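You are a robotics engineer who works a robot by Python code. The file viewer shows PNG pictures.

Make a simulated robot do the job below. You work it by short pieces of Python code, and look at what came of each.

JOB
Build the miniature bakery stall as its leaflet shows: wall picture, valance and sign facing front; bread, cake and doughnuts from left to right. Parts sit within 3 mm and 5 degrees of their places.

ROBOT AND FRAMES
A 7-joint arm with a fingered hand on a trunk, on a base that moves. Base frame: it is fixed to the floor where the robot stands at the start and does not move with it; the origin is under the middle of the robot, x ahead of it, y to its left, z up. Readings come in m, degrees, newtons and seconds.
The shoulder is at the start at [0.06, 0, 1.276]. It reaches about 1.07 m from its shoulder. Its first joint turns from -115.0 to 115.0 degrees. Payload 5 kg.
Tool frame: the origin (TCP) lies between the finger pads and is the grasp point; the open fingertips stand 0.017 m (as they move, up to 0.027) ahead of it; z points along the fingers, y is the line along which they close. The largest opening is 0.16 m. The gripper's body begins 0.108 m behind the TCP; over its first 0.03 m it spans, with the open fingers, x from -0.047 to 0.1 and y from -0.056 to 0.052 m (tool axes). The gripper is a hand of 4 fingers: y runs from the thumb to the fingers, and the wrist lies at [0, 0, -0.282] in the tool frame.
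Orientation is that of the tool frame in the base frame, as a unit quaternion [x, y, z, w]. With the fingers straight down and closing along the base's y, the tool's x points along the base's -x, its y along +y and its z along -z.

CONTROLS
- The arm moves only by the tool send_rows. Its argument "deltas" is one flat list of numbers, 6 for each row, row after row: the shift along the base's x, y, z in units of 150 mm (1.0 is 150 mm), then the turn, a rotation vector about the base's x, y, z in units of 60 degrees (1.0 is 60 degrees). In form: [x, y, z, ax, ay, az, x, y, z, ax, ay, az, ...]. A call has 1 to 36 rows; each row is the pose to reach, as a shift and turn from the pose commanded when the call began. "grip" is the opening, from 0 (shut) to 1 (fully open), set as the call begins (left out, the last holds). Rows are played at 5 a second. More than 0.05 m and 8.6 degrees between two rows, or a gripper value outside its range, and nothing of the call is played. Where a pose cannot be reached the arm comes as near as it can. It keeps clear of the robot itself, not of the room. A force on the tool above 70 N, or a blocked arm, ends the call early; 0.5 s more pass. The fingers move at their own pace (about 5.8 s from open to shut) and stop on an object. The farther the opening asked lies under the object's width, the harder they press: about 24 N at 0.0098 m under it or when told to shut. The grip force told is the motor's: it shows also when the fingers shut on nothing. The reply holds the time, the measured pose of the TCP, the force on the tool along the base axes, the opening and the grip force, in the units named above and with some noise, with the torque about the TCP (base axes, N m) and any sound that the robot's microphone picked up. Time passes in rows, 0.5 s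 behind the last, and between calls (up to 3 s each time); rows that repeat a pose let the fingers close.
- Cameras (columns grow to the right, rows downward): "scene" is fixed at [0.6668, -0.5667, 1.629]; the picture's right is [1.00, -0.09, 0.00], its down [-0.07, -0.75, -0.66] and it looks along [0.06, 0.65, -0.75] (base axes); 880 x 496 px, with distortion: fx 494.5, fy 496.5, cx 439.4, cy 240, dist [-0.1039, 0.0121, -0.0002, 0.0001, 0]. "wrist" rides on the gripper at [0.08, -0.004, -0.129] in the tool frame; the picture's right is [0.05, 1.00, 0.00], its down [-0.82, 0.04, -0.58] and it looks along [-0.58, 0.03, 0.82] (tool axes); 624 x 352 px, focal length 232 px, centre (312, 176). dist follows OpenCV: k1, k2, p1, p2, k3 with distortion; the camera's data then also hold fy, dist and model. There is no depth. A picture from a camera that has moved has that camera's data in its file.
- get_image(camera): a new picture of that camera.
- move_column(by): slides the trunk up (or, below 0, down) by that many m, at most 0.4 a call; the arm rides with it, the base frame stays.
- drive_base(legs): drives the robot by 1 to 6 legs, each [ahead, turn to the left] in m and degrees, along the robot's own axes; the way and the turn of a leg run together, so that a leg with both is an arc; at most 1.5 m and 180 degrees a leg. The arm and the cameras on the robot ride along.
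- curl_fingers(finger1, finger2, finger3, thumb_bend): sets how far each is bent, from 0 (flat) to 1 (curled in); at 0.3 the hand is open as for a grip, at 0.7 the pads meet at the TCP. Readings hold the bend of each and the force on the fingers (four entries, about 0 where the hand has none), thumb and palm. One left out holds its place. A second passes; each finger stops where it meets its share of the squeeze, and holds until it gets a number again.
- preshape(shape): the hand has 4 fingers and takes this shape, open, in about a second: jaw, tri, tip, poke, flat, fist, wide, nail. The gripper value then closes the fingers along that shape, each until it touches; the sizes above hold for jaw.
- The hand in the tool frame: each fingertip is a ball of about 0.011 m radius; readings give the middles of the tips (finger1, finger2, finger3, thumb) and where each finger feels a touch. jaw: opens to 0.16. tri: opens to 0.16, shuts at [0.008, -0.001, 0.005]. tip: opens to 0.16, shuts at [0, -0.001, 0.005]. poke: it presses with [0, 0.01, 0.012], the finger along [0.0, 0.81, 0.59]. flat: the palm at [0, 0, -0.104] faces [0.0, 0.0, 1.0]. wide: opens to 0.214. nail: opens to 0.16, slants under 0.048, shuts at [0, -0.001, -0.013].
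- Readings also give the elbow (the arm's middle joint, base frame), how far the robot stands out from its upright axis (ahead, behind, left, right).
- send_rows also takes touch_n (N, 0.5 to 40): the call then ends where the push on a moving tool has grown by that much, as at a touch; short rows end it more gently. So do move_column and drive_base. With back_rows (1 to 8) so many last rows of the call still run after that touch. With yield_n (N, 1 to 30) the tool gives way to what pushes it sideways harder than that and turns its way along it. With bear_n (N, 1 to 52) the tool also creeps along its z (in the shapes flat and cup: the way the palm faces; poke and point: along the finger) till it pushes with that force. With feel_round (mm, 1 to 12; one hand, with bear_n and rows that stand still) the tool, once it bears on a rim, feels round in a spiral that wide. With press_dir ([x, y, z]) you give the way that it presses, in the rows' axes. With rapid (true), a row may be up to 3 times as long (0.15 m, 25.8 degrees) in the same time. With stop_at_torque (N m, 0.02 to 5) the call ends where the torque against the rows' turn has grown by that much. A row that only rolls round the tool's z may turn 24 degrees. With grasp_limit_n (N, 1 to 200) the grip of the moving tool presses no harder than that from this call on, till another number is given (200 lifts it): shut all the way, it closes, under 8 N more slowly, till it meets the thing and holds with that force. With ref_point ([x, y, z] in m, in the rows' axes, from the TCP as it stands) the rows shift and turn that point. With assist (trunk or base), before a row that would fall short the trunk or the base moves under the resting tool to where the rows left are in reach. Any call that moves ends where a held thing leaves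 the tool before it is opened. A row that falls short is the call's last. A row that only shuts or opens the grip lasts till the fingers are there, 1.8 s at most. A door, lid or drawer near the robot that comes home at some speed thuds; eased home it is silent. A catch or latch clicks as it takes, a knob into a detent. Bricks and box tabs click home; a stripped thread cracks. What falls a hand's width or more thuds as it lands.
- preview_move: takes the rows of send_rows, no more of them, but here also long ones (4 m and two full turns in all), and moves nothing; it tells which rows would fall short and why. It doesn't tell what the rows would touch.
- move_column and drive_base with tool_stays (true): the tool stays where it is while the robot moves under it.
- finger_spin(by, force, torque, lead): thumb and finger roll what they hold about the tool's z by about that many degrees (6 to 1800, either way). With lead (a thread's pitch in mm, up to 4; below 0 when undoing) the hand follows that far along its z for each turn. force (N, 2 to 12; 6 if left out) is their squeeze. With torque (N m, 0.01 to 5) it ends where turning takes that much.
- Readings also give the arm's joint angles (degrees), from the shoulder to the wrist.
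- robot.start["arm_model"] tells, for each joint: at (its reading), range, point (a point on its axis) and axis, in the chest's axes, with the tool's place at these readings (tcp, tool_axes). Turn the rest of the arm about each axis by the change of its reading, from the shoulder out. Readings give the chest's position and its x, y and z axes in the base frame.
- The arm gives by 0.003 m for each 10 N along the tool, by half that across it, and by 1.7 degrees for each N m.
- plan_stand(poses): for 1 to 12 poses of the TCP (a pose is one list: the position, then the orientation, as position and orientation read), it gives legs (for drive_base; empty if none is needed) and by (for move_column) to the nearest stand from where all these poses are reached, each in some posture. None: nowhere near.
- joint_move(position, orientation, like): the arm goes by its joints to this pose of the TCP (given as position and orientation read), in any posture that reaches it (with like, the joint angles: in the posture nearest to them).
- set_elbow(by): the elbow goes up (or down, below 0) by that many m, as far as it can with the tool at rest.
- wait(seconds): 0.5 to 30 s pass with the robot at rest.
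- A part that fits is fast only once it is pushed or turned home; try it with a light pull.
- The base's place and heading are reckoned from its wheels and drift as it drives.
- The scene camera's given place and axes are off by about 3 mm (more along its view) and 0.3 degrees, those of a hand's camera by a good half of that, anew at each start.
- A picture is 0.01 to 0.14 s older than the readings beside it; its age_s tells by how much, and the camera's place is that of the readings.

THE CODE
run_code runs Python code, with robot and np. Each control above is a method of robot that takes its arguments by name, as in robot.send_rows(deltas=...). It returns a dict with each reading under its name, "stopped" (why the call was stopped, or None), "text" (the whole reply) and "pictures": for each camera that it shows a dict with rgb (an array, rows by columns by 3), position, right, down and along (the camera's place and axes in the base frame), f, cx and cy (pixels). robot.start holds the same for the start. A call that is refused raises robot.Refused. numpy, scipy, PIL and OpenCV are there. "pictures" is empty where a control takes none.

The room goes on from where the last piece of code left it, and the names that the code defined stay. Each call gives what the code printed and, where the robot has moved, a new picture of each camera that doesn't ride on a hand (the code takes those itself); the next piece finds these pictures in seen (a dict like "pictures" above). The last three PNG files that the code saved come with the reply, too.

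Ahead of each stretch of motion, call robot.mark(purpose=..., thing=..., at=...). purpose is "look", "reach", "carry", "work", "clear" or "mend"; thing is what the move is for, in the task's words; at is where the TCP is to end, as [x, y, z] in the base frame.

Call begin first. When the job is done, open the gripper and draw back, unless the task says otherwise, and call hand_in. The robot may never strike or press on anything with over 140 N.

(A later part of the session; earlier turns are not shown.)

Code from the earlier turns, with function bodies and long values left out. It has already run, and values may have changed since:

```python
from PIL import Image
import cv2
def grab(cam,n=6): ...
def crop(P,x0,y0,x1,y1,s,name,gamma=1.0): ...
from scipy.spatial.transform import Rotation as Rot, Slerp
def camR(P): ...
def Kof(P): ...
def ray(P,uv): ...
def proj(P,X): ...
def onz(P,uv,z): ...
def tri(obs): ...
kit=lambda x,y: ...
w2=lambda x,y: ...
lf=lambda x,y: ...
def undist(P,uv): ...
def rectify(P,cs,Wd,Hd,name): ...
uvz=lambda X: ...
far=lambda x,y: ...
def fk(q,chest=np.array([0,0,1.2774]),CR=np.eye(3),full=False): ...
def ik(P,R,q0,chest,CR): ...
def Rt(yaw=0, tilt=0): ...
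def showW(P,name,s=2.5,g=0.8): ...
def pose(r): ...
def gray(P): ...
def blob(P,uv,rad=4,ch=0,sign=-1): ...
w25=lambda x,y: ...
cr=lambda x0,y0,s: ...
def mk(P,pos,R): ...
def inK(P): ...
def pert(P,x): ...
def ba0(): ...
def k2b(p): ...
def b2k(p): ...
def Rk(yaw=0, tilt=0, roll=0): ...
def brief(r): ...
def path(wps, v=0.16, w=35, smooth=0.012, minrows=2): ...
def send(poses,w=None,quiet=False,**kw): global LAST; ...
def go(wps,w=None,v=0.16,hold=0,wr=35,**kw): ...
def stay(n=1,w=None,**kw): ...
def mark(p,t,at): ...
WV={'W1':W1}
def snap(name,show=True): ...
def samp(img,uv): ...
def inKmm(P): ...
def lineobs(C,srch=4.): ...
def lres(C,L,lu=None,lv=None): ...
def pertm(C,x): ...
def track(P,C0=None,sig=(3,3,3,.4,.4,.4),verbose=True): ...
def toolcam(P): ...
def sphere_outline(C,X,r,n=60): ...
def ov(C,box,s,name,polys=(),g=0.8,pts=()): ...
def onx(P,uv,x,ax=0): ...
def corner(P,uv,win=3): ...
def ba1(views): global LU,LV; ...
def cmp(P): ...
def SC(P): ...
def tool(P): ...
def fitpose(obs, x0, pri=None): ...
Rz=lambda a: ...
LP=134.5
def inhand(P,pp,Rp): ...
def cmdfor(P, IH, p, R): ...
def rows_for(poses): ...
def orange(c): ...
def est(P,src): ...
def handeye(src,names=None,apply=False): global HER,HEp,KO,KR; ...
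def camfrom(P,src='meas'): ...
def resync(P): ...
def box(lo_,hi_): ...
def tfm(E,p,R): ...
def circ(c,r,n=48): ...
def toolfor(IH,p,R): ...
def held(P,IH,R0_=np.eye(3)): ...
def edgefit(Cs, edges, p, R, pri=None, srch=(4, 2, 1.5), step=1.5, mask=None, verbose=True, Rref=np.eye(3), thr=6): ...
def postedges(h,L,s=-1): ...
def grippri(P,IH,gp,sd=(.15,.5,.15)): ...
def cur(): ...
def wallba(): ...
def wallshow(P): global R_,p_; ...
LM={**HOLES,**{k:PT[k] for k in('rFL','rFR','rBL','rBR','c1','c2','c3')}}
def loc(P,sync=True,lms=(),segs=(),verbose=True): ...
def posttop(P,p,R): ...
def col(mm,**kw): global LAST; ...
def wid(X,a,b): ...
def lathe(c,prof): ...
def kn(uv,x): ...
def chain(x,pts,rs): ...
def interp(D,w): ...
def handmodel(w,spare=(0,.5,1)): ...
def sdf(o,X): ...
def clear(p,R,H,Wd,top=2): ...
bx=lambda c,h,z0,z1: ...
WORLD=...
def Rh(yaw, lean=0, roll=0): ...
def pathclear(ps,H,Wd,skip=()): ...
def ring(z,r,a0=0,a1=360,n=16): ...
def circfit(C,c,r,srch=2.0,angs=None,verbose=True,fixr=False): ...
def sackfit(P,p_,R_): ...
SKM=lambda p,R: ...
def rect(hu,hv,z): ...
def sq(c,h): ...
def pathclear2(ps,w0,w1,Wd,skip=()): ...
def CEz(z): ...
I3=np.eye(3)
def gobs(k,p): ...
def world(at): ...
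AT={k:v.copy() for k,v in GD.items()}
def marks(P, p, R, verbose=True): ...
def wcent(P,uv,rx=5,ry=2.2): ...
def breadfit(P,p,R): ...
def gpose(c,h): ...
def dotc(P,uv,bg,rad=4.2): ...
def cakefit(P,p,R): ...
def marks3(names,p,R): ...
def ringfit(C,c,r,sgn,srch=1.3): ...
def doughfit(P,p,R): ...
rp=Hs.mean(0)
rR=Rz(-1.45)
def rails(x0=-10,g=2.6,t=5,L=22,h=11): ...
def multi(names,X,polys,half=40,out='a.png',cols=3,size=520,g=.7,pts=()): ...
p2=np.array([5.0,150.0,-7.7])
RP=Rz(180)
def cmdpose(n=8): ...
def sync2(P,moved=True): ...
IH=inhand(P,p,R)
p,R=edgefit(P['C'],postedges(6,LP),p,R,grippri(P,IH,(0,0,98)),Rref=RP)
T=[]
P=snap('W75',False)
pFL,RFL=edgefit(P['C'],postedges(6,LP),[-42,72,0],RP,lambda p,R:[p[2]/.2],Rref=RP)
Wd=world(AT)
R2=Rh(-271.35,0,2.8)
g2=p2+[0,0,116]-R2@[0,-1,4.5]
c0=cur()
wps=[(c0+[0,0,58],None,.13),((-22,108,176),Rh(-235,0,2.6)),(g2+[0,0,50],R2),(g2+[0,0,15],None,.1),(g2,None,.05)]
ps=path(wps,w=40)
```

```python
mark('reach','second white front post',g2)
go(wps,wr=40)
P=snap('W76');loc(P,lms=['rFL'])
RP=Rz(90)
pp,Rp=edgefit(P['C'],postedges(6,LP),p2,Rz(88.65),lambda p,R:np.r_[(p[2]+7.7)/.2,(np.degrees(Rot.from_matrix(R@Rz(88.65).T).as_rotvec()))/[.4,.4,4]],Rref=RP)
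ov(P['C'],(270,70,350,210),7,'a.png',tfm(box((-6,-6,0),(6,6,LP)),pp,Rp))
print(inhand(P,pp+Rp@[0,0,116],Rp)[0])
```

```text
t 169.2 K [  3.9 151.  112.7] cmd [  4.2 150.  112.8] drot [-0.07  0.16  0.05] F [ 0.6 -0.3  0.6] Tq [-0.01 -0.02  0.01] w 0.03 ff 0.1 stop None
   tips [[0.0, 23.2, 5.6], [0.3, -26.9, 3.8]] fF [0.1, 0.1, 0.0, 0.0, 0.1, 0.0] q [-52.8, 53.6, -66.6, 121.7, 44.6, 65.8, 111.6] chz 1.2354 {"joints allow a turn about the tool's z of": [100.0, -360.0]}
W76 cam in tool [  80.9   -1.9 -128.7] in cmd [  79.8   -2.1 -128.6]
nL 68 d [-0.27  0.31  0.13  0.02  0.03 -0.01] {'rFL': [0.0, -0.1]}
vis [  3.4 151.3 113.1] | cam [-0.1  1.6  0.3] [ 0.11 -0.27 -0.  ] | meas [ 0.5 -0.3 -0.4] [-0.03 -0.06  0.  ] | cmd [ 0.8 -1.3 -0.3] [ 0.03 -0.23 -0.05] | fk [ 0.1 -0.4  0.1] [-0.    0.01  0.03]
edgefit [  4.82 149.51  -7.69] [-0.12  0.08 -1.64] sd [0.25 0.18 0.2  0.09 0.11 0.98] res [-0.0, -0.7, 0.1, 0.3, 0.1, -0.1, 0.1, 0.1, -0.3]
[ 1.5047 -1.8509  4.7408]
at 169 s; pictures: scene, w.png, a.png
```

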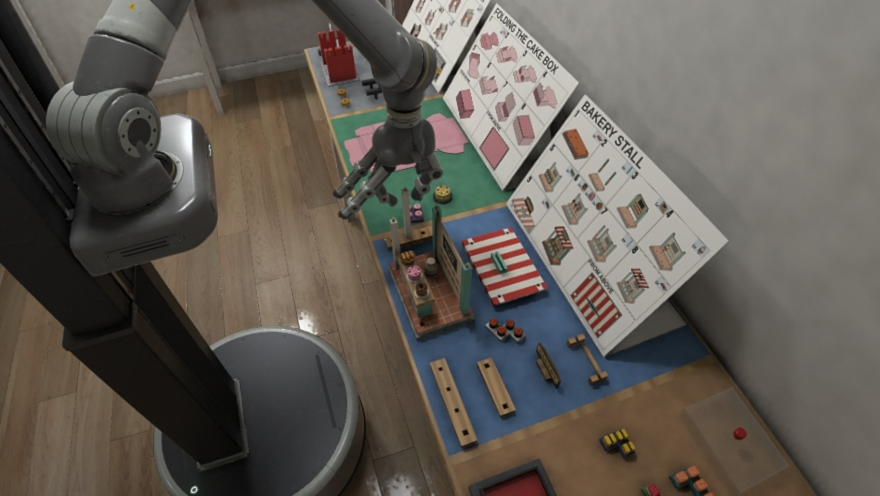

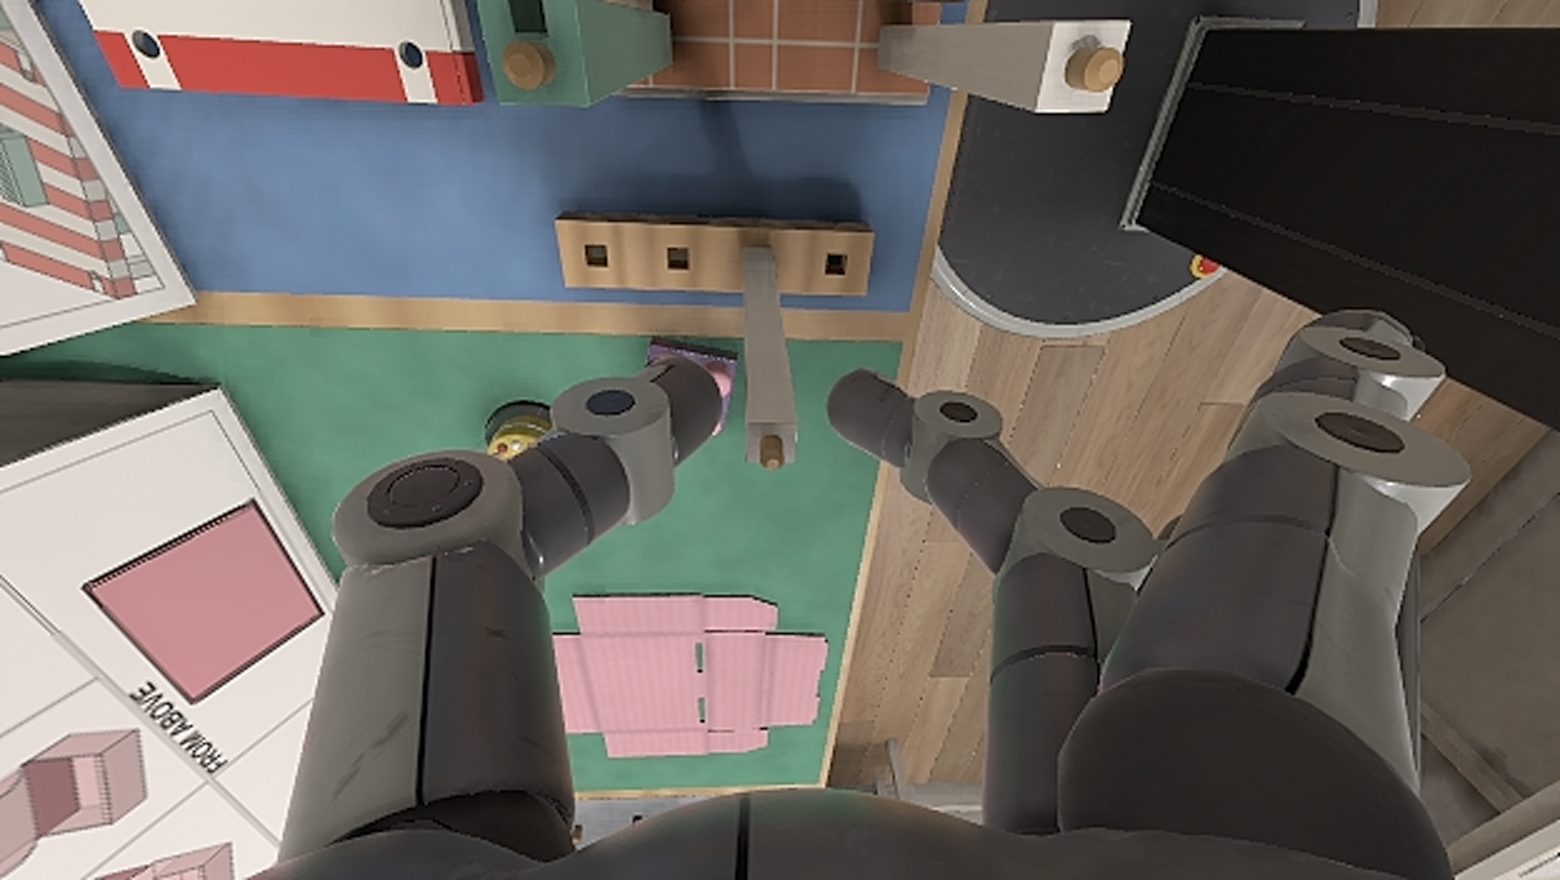

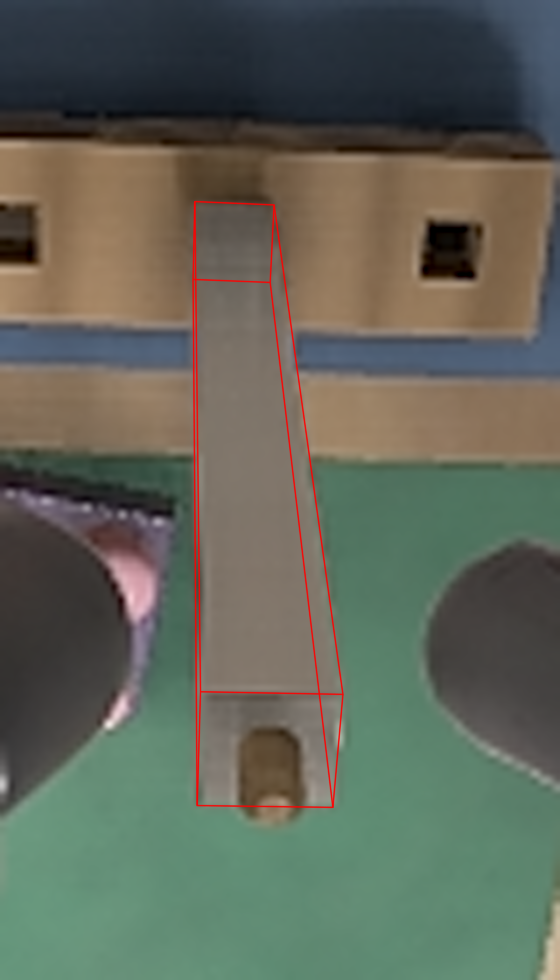

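```python
def topedges(h,L): return [[(-h,-h,L),(h,-h,L)],[(-h,h,L),(h,h,L)],[(h,-h,L),(h,h,L)],[(-h,-h,L),(-h,h,L)]]
a,b=edgefit(P['C'],topedges(6,LP)[:3]+[[(-6,-6,LP),(-6,-3,LP)],[(-6,3,LP),(-6,6,LP)]],[-42,72,0],I3,lambda p,R:(p-[-42,72,0])/.2,srch=(2,1.5,1));print('FL top',a+b@[0,0,LP])
ov(P['C'],(400,0,465,55),14,'b.png',tfm(box((-6,-6,0),(6,6,LP)),a,b))
IH=inhand(P,pp,Rp)
r=stay(3,w=0,grasp_limit_n=15);print(r.get('touch'))
P=snap('W77',False);loc(P,lms=['rFL'])
pp2,Rp2=edgefit(P['C'],postedges(6,LP),pp,Rp,lambda p,R:np.r_[(p-pp)/[.3,.3,.3]],Rref=RP)
ov(P['C'],(270,70,350,210),7,'a.png',tfm(box((-6,-6,0),(6,6,LP)),pp2,Rp2))
```

```text
edgefit [-42.    72.     0.09] [ 0.05 -0.2   2.11] sd [0.2  0.2  0.19 0.09 0.1  0.49] res [-0.5, 0.3, -0.0, 0.0, -0.0]
FL top [-42.4694  71.8803 134.5869]
t 171.5 K [  3.8 150.7 112.4] cmd [  3.4 151.3 113.1] drot [ 0.03 -0.16 -0.  ] F [ 0.  -0.3 -1. ] Tq [0.01 0.03 0.02] w 0.0112 ff 15.0 stop None
   tips [[0.7, 12.8, 5.4], [0.9, -17.3, 2.8]] fF [0.1, 12.7, 0.1, 0.1, 12.7, 0.0] q [-52.8, 53.6, -66.6, 121.8, 44.7, 65.7, 111.5] chz 1.2354 {'mean force': [0.05, 0.11, 0.11], 'touch': [None, [0.0006, 0.0052, 0.0056], None, [-0.0003, -0.0067, 0.0035]], "joints allow a turn about the tool's z of": [100.0, -360.0]}
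[None, [0.0006, 0.0052, 0.0056], None, [-0.0003, -0.0067, 0.0035]]
W77 cam in tool [  80.8   -2.1 -128.8] in cmd [  81.4   -2.2 -128. ]
nL 68 d [-0.18  0.31  0.12  0.02  0.03 -0.01] {'rFL': [0.1, -0.1]}
vis [  3.2 151.  112.8] | cam [-0.   1.7  0.3] [ 0.08 -0.26 -0.  ] | meas [ 0.5 -0.3 -0.4] [ 0.01 -0.11 -0.01] | cmd [0.2 0.3 0.3] [-0.02  0.05 -0.01] | fk [-0.  -0.4  0.1] [-0.05  0.04  0.04]
edgefit [  4.97 149.87  -7.56] [-0.28 -0.48 -0.67] sd [0.19 0.18 0.28 0.1  0.09 0.94] res [-0.2, -0.6, 0.2, -0.7, 0.1, -0.1, 0.1, 0.2, -0.0]
at 172 s; pictures: scene, b.png, a.png
```

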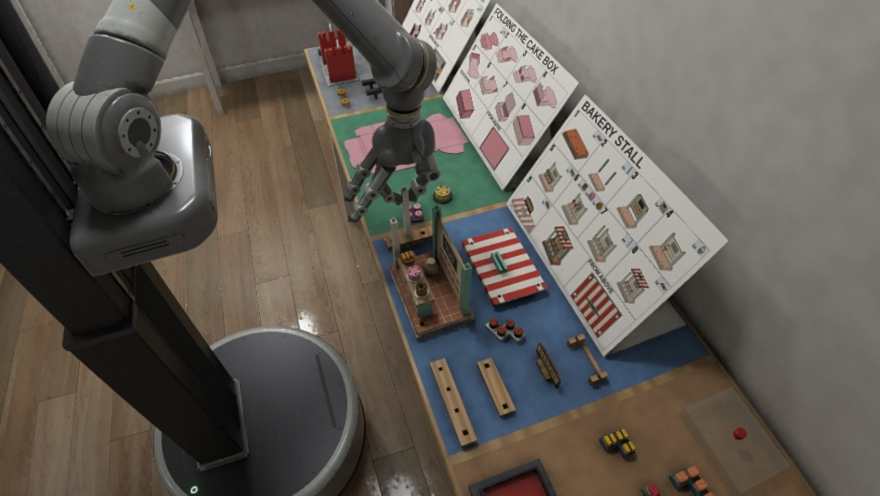

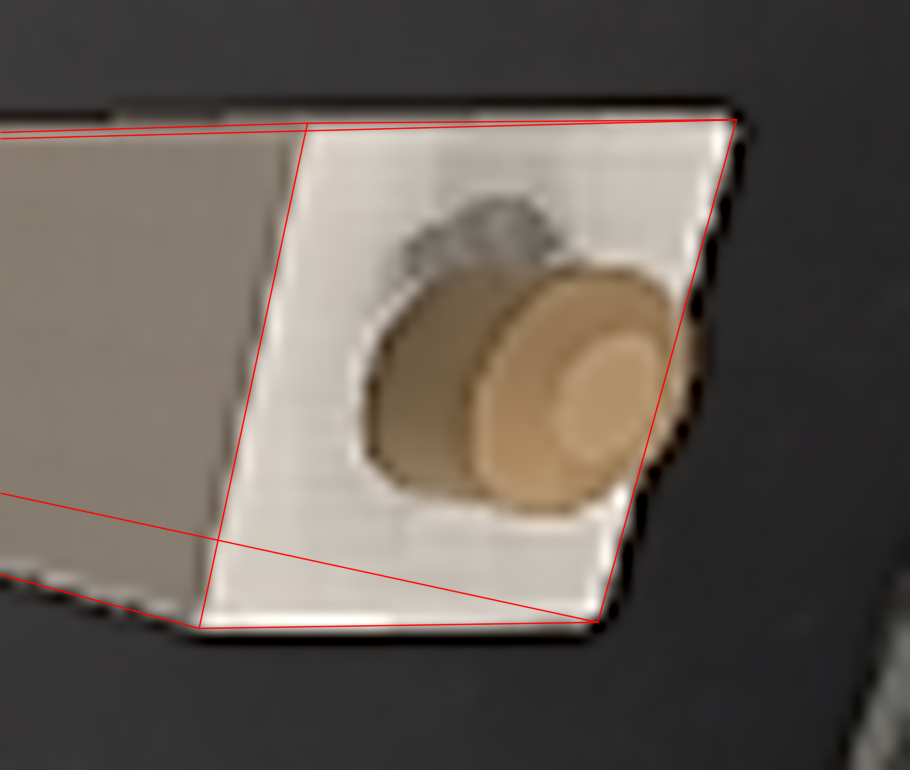

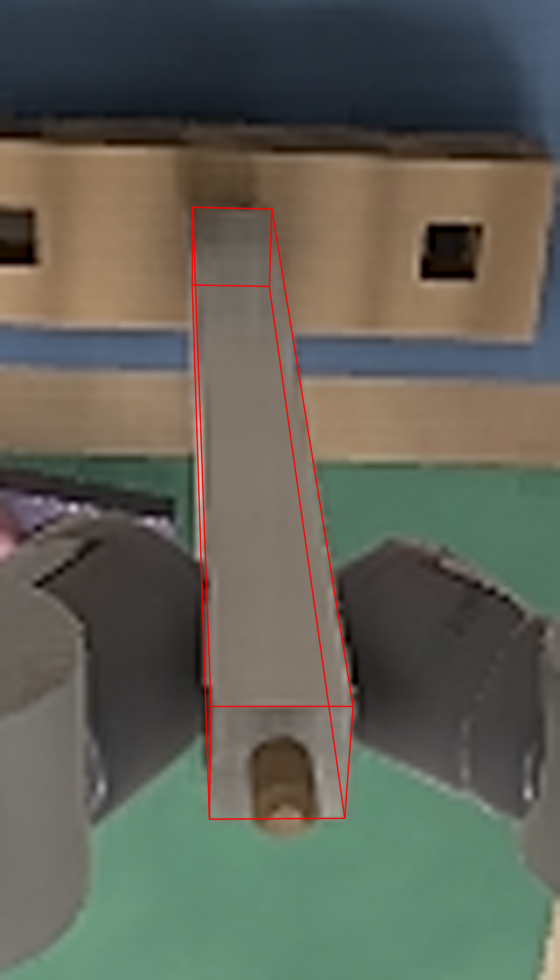

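```python
IH=inhand(P,pp2,Rp2);GP=(0,0,116)
pt,Rt_=toolfor(IH,[-42,-72,0],RP)
mark('carry','second white front post',pt)
col(20)
P=snap('W78',False);loc(P,lms=['rFL'])
p_,R_=held(P,IH,RP)
p,R=edgefit(P['C'],postedges(6,LP),p_,R_,grippri(P,IH,GP),Rref=RP,srch=(5,2.5,1.5))
ov(P['C'],(270,70,350,210),7,'b.png',tfm(box((-6,-6,0),(6,6,LP)),p,R))
IH=inhand(P,p,R);sync2(P,False)
pt,Rt_=toolfor(IH,[-42,-72.1,15.5],Rz(89.2))
del WORLD['p2'];Wd=world(AT)
wps=[(cur()+[-25,-5,22],None),((-72,112,174),Rt_),((-76,20,174),Rt_),((-68,-72,155),Rt_),(pt+[-6,-3,8],Rt_,.1),(pt,Rt_,.04)]
H=handmodel(12);H['post']=np.array([np.r_[IH[0]+IH[1]@[0,0,z],6.5] for z in np.arange(-6,136,6.)])
ps=path(wps);cl=pathclear(ps,H,Wd,skip=('rack','base'));print(pt,cl,len(ps))
print(robot.preview_move(deltas=rows_for(ps))['text'][:60])
```

```text
t 172.3 K [  2.8 151.4 131.9] cmd [  3.2 151.  132.8] drot [ 0.02 -0.11  0.15] F [ 0.4  0.2 -0.1] Tq [-0.01 -0.01 -0.  ] w 0.0112 ff 15.1 stop None
   tips [[0.7, 12.8, 5.4], [0.9, -17.3, 2.8]] fF [0.0, 12.6, 0.0, 0.1, 12.7, 0.1] q [-53.1, 54.1, -67.1, 121.8, 45.0, 66.2, 111.1] chz 1.254 {'touch': [None, [-0.0007, 0.0049, 0.005], None, [0.0006, -0.0068, 0.0044]]}
W78 cam in tool [  79.7   -3.5 -128.9] in cmd [  79.4   -3.1 -127.9]
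nL 66 d [ 0.07 -0.14  0.5  -0.01  0.02 -0.02] {'rFL': [0.0, -0.1]}
vis [  3.2 151.2 132.3] | cam [0.6 3.2 0.4] [ 0.23 -0.21  0.  ] | meas [-0.4  0.1 -0.4] [ 0.08 -0.06  0.1 ] | cmd [ 0.  -0.3  0.5] [ 0.06  0.05 -0.05] | fk [ 0.3  0.2 -0.6] [-0.06  0.02 -0.05]
held at [  5.07 149.99  11.94] [-0.34 -0.53 -0.62]
edgefit [  5.91 149.24  11.94] [-0.68 -0.92 -0.71] sd [0.25 0.18 0.13 0.09 0.12 1.02] res [0.0, -0.2, 0.4, -0.7, 0.3, 0.0, 0.0, 0.1, -0.2]
ctl-vis [0.61 0.39 0.54]
[-42.7482 -71.5357 135.924 ] [(4.6, 'post', 'counter', 13), (13.4, 'post', 'doughpl', 13), (14.5, 'thumb', 'FL', 5), (16.4, 'post', 'dough', 13)] 14
every row is in reach
fingertips at the last pose, as now be
at 172 s; pictures: scene, b.png
```

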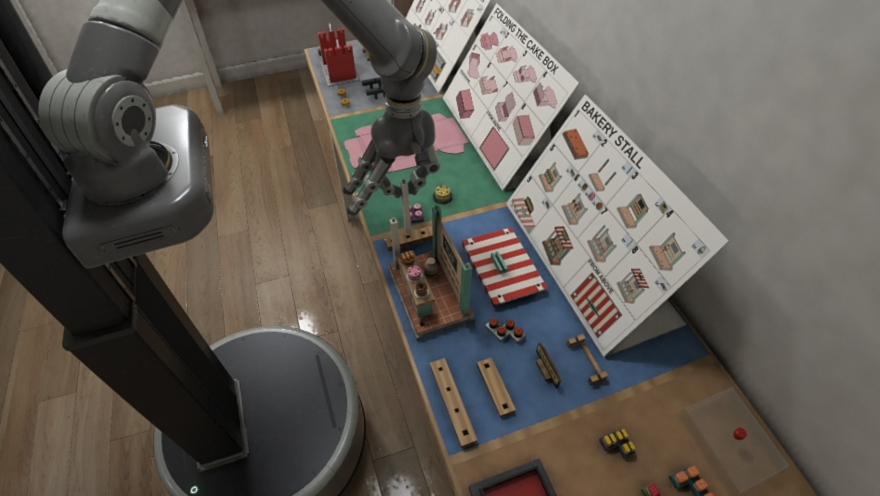

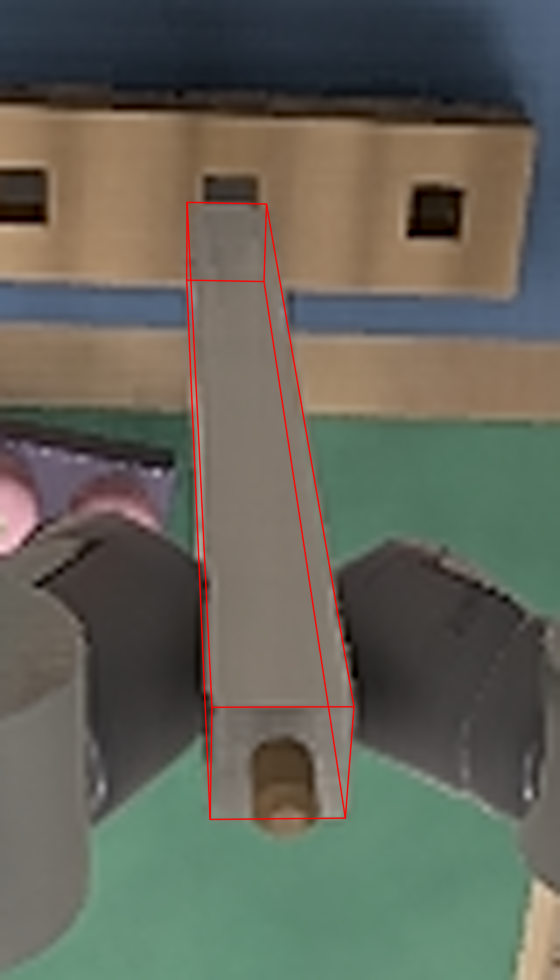

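```python
wps=[(cur()+[-25,-5,22],None),((-72,112,174),Rt_),((-76,20,174),Rt_),((-72,-72,155),Rt_),(pt+[-7,-4,8],Rt_,.1),(pt,Rt_,.04)]
go(wps)
P=snap('W79');loc(P)
p,R=held(P,IH,RP);p,R=edgefit(P['C'],postedges(6,LP),p,R,grippri(P,IH,GP),Rref=RP,srch=(2.5,1.5,1.2))
e=(p+R@[0,0,-11]-LM['FR']);print('peg tip',e)
ov(P['C'],(270,70,350,210),7,'a.png',tfm(box((-6,-6,0),(6,6,LP)),p,R)+[(circ(LM['FR'],3.3),1)])
ov(SC(P),(400,295,440,335),20,'b.png',tfm(box((-6,-6,0),(6,6,LP)),p,R)+[(circ(LM['FR'],3.3),1)],g=.6)
```

```text
t 175.4 K [-41.5 -71.9 136.2] cmd [-42.7 -71.5 135.9] drot [-0.04 -0.4   0.01] F [ 1.3 -0.3  0.2] Tq [ 0.   -0.03  0.01] w 0.011 ff 15.1 stop None
   tips [[0.7, 12.8, 5.4], [0.9, -17.3, 2.8]] fF [0.0, 12.7, 0.0, 0.0, 12.7, 0.0] q [-20.7, 52.0, -63.7, 118.0, 40.3, 64.1, 87.3] chz 1.2536 {'touch': [None, [0.0, 0.0048, 0.0048], None, [0.0, -0.0069, 0.0047]], "joints allow a turn about the tool's z of": [130.0, -350.0]}
W79 cam in tool [  80.2   -1.9 -127.7] in cmd [  80.5   -2.3 -128. ]
nL 170 d [-1.01 -1.32  0.65  0.06  0.08  0.02] {}
vis [-43.2 -72.7 136.4] | cam [ 1.   3.5 -0.5] [ 0.06 -0.32 -0.06] | meas [ 1.7  0.8 -0.3] [-0.1  -0.11 -0.07] | cmd [ 0.4  1.2 -0.5] [-0.07  0.3  -0.08] | fk [ 0.7  1.6 -1.3] [-0.03 -0.05  0.03]
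held at [-41.82 -73.13  16.02] [ 0.07 -0.29 -0.72]
edgefit [-41.81 -73.17  16.04] [ 0.05 -0.33 -0.17] sd [0.21 0.18 0.13 0.09 0.09 1.  ] res [0.0, -0.3, 0.2, -0.5, 0.2, 0.0, -0.0, 0.1, -0.2]
peg tip [ 0.252  -1.1595  5.0441]
at 175 s; pictures: scene, w.png, a.png, b.png
```

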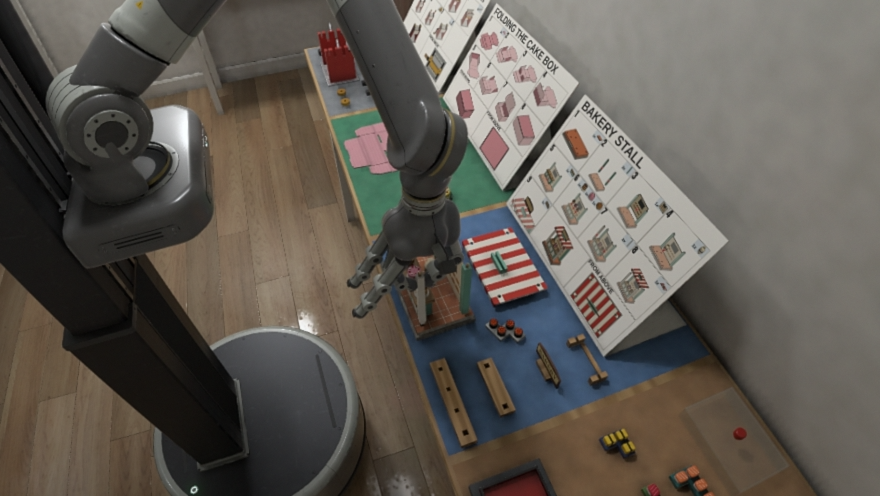

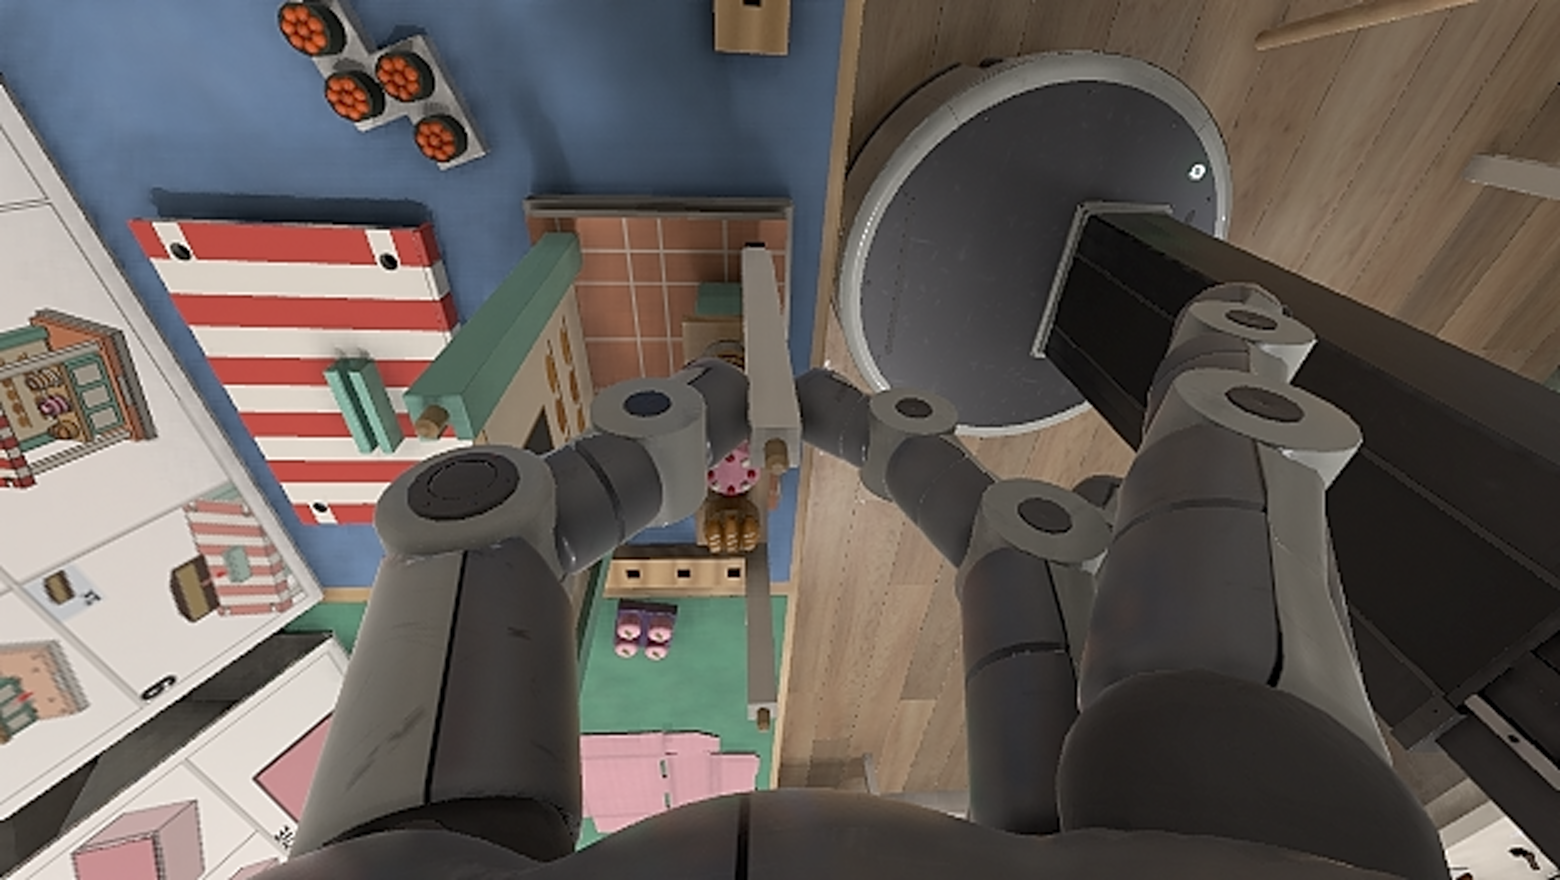

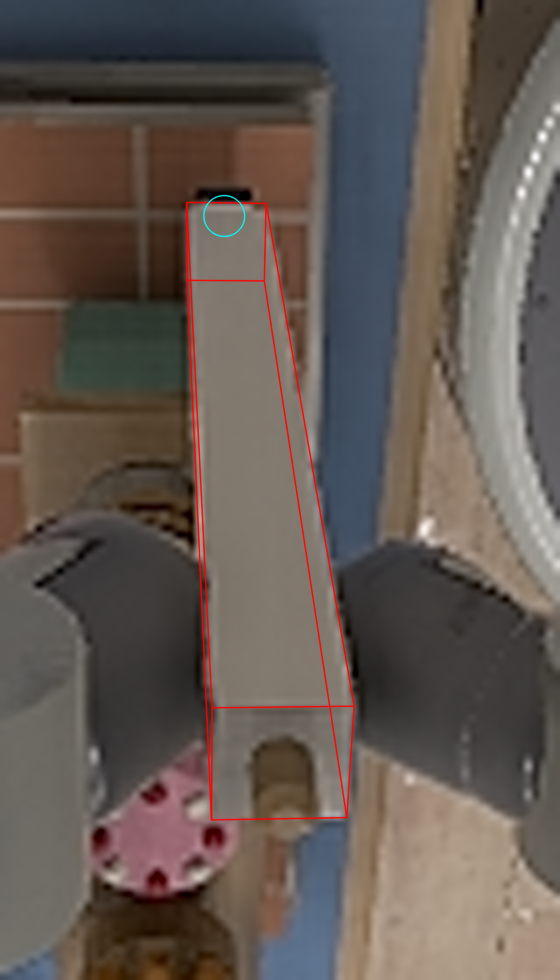

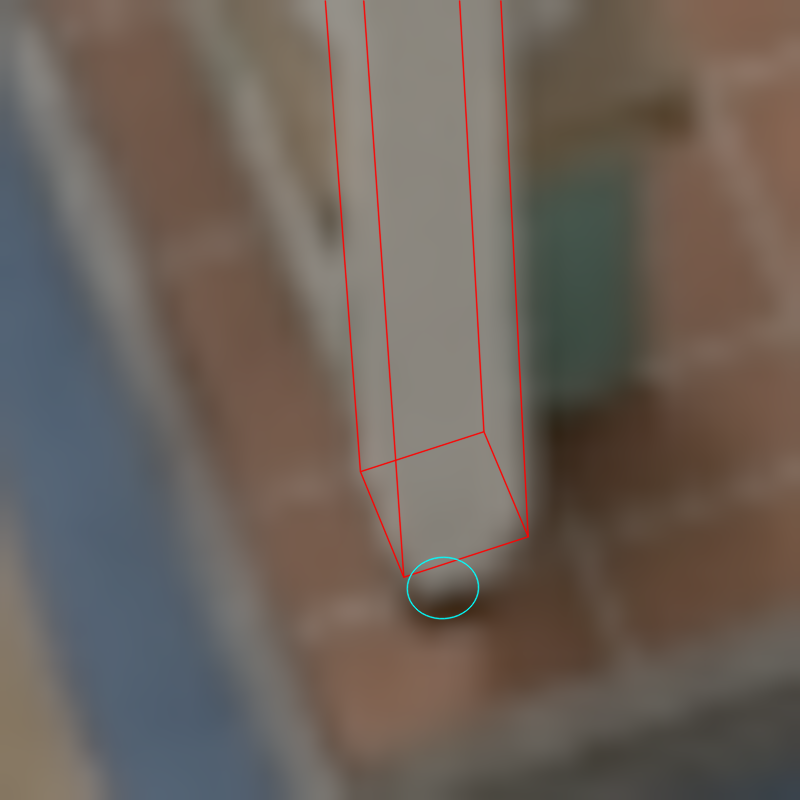

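```python
IH=inhand(P,p,R)
col(-(p[2]+.3),touch_n=6)
P=snap('W80',False);loc(P)
p,R=held(P,IH,RP);p,R=edgefit(P['C'],postedges(6,LP),p,R,grippri(P,IH,GP),Rref=RP,srch=(2.5,1.5,1.2))
ov(P['C'],(270,70,350,210),7,'a.png',tfm(box((-6,-6,0),(6,6,LP)),p,R)+[(circ(LM['FR'],3.3),1)])
```

```text
t 176.9 K [-43.3 -72.2 121. ] cmd [-43.2 -72.7 120.1] drot [-0.1  -0.11 -0.07] F [ 1.  -0.9  0.8] Tq [0.   0.01 0.03] w 0.011 ff 15.1 stop None
   tips [[0.7, 12.8, 5.4], [0.9, -17.3, 2.8]] fF [0.0, 12.7, 0.1, 0.0, 12.7, 0.1] q [-20.7, 52.2, -63.9, 118.0, 40.5, 64.3, 87.0] chz 1.2394 {'touch': [None, [0.0002, 0.0056, 0.0044], None, [0.0006, -0.0066, 0.0037]]}
W80 cam in tool [  80.6   -4.4 -127.5] in cmd [  79.8   -3.8 -128.5]
nL 156 d [ 0.63 -0.24 -0.48 -0.04  0.02  0.01] {}
vis [-43.  -72.9 120.4] | cam [1.4 3.3 0.2] [ 0.28 -0.19 -0.1 ] | meas [-0.3  0.7  0.6] [-0.   -0.04 -0.04] | cmd [-0.2  0.2 -0.3] [0.1  0.07 0.04] | fk [-0.8 -0.1  0.5] [ 0.07 -0.01  0.01]
held at [-41.46 -73.53   0.01] [-0.05 -0.4  -0.2 ]
edgefit [-41.72 -72.45   0.06] [ 0.47 -0.25 -0.25] sd [0.21 0.16 0.13 0.08 0.09 0.94] res [-0.0, -0.2, 0.2, -0.5, 0.3, -0.1, 0.0, 0.1, -0.1]
at 177 s; pictures: scene, a.png
```

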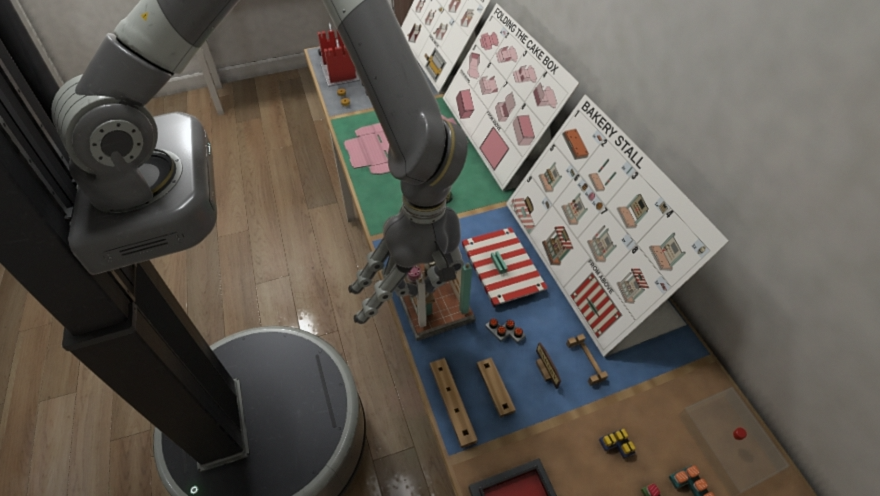

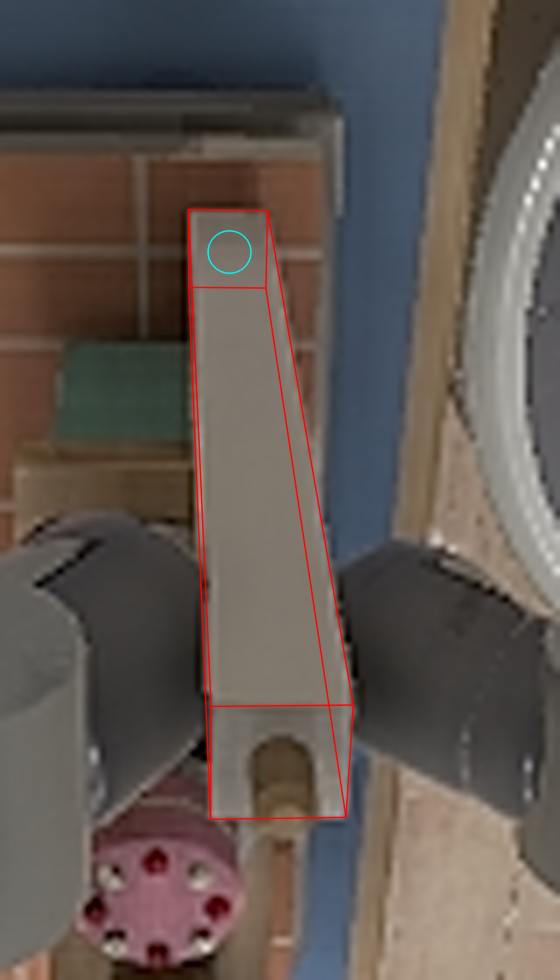

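```python
mark('clear','second white front post',cur()+[0,0,50])
stay(2,w=24)
P=snap('W81',False);loc(P)
pFR,RFR=edgefit(P['C'],postedges(6,LP),[-42,-72,0],RP,lambda p,R:[p[2]/.2],Rref=RP,srch=(2.5,1.5,1.2));print('FR top',pFR+RFR@[0,0,LP])
WORLD['FR']=bx((-42,-72),(6,6),0,143)
def roofm(x0=-58,x1=56,hw=86,t=6): return box((x0,-hw,-t),(x1,hw,0))
PL=tfm(roofm(),rp,rR)
multi(['W79','W76','W51','W5','W66','sW76'],rp+[-56,80,-5],PL,half=30,out='a.png')
multi(['W79','W12','W6','W35','W66','sW76'],rp+[-58,-80,-5],PL,half=30,out='b.png')
multi(['W79','W25','W6','W35','W19','sW76'],rp+[54,-82,-5],PL,half=30,out='c.png')
```

```text
t 178.6 K [-43.3 -72.3 121. ] cmd [-43.  -72.9 120.4] drot [-0.   -0.04 -0.04] F [-0.5 -0.4  0.8] Tq [-0.02  0.01  0.01] w 0.0252 ff 0.0 stop None
   tips [[-0.4, 21.7, 6.0], [-0.3, -24.8, 3.8]] fF [0.0, 0.0, 0.1, 0.0, 0.0, 0.0] q [-20.7, 52.2, -63.9, 118.0, 40.5, 64.3, 87.0] chz 1.2394 {'mean force': [0.11, -0.02, -0.1], "joints allow a turn about the tool's z of": [130.0, -350.0]}
W81 cam in tool [  80.4   -4.3 -127.4] in cmd [  79.9   -3.8 -128. ]
nL 166 d [ 1.01 -0.08 -0.35 -0.07  0.11  0.03] {}
vis [-42.9 -72.8 120.5] | cam [1.2 3.3 0. ] [ 0.31 -0.27 -0.12] | meas [-0.5  0.6  0.5] [ 0.04 -0.12 -0.05] | cmd [-0.1 -0.  -0.1] [ 0.04 -0.08 -0.02] | fk [-1.  -0.1  0.4] [ 0.11 -0.09 -0.  ]
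edgefit [-41.78 -72.51   0.08] [-0.27  0.04  0.56] sd [0.21 0.17 0.2  0.09 0.1  1.02] res [-0.0, -0.2, 0.1, -0.6, 0.4, 0.0, -0.7, 0.3, -0.2]
FR top [-41.6913 -71.8696 134.5799]
at 179 s; pictures: scene, a.png, b.png, c.png
```

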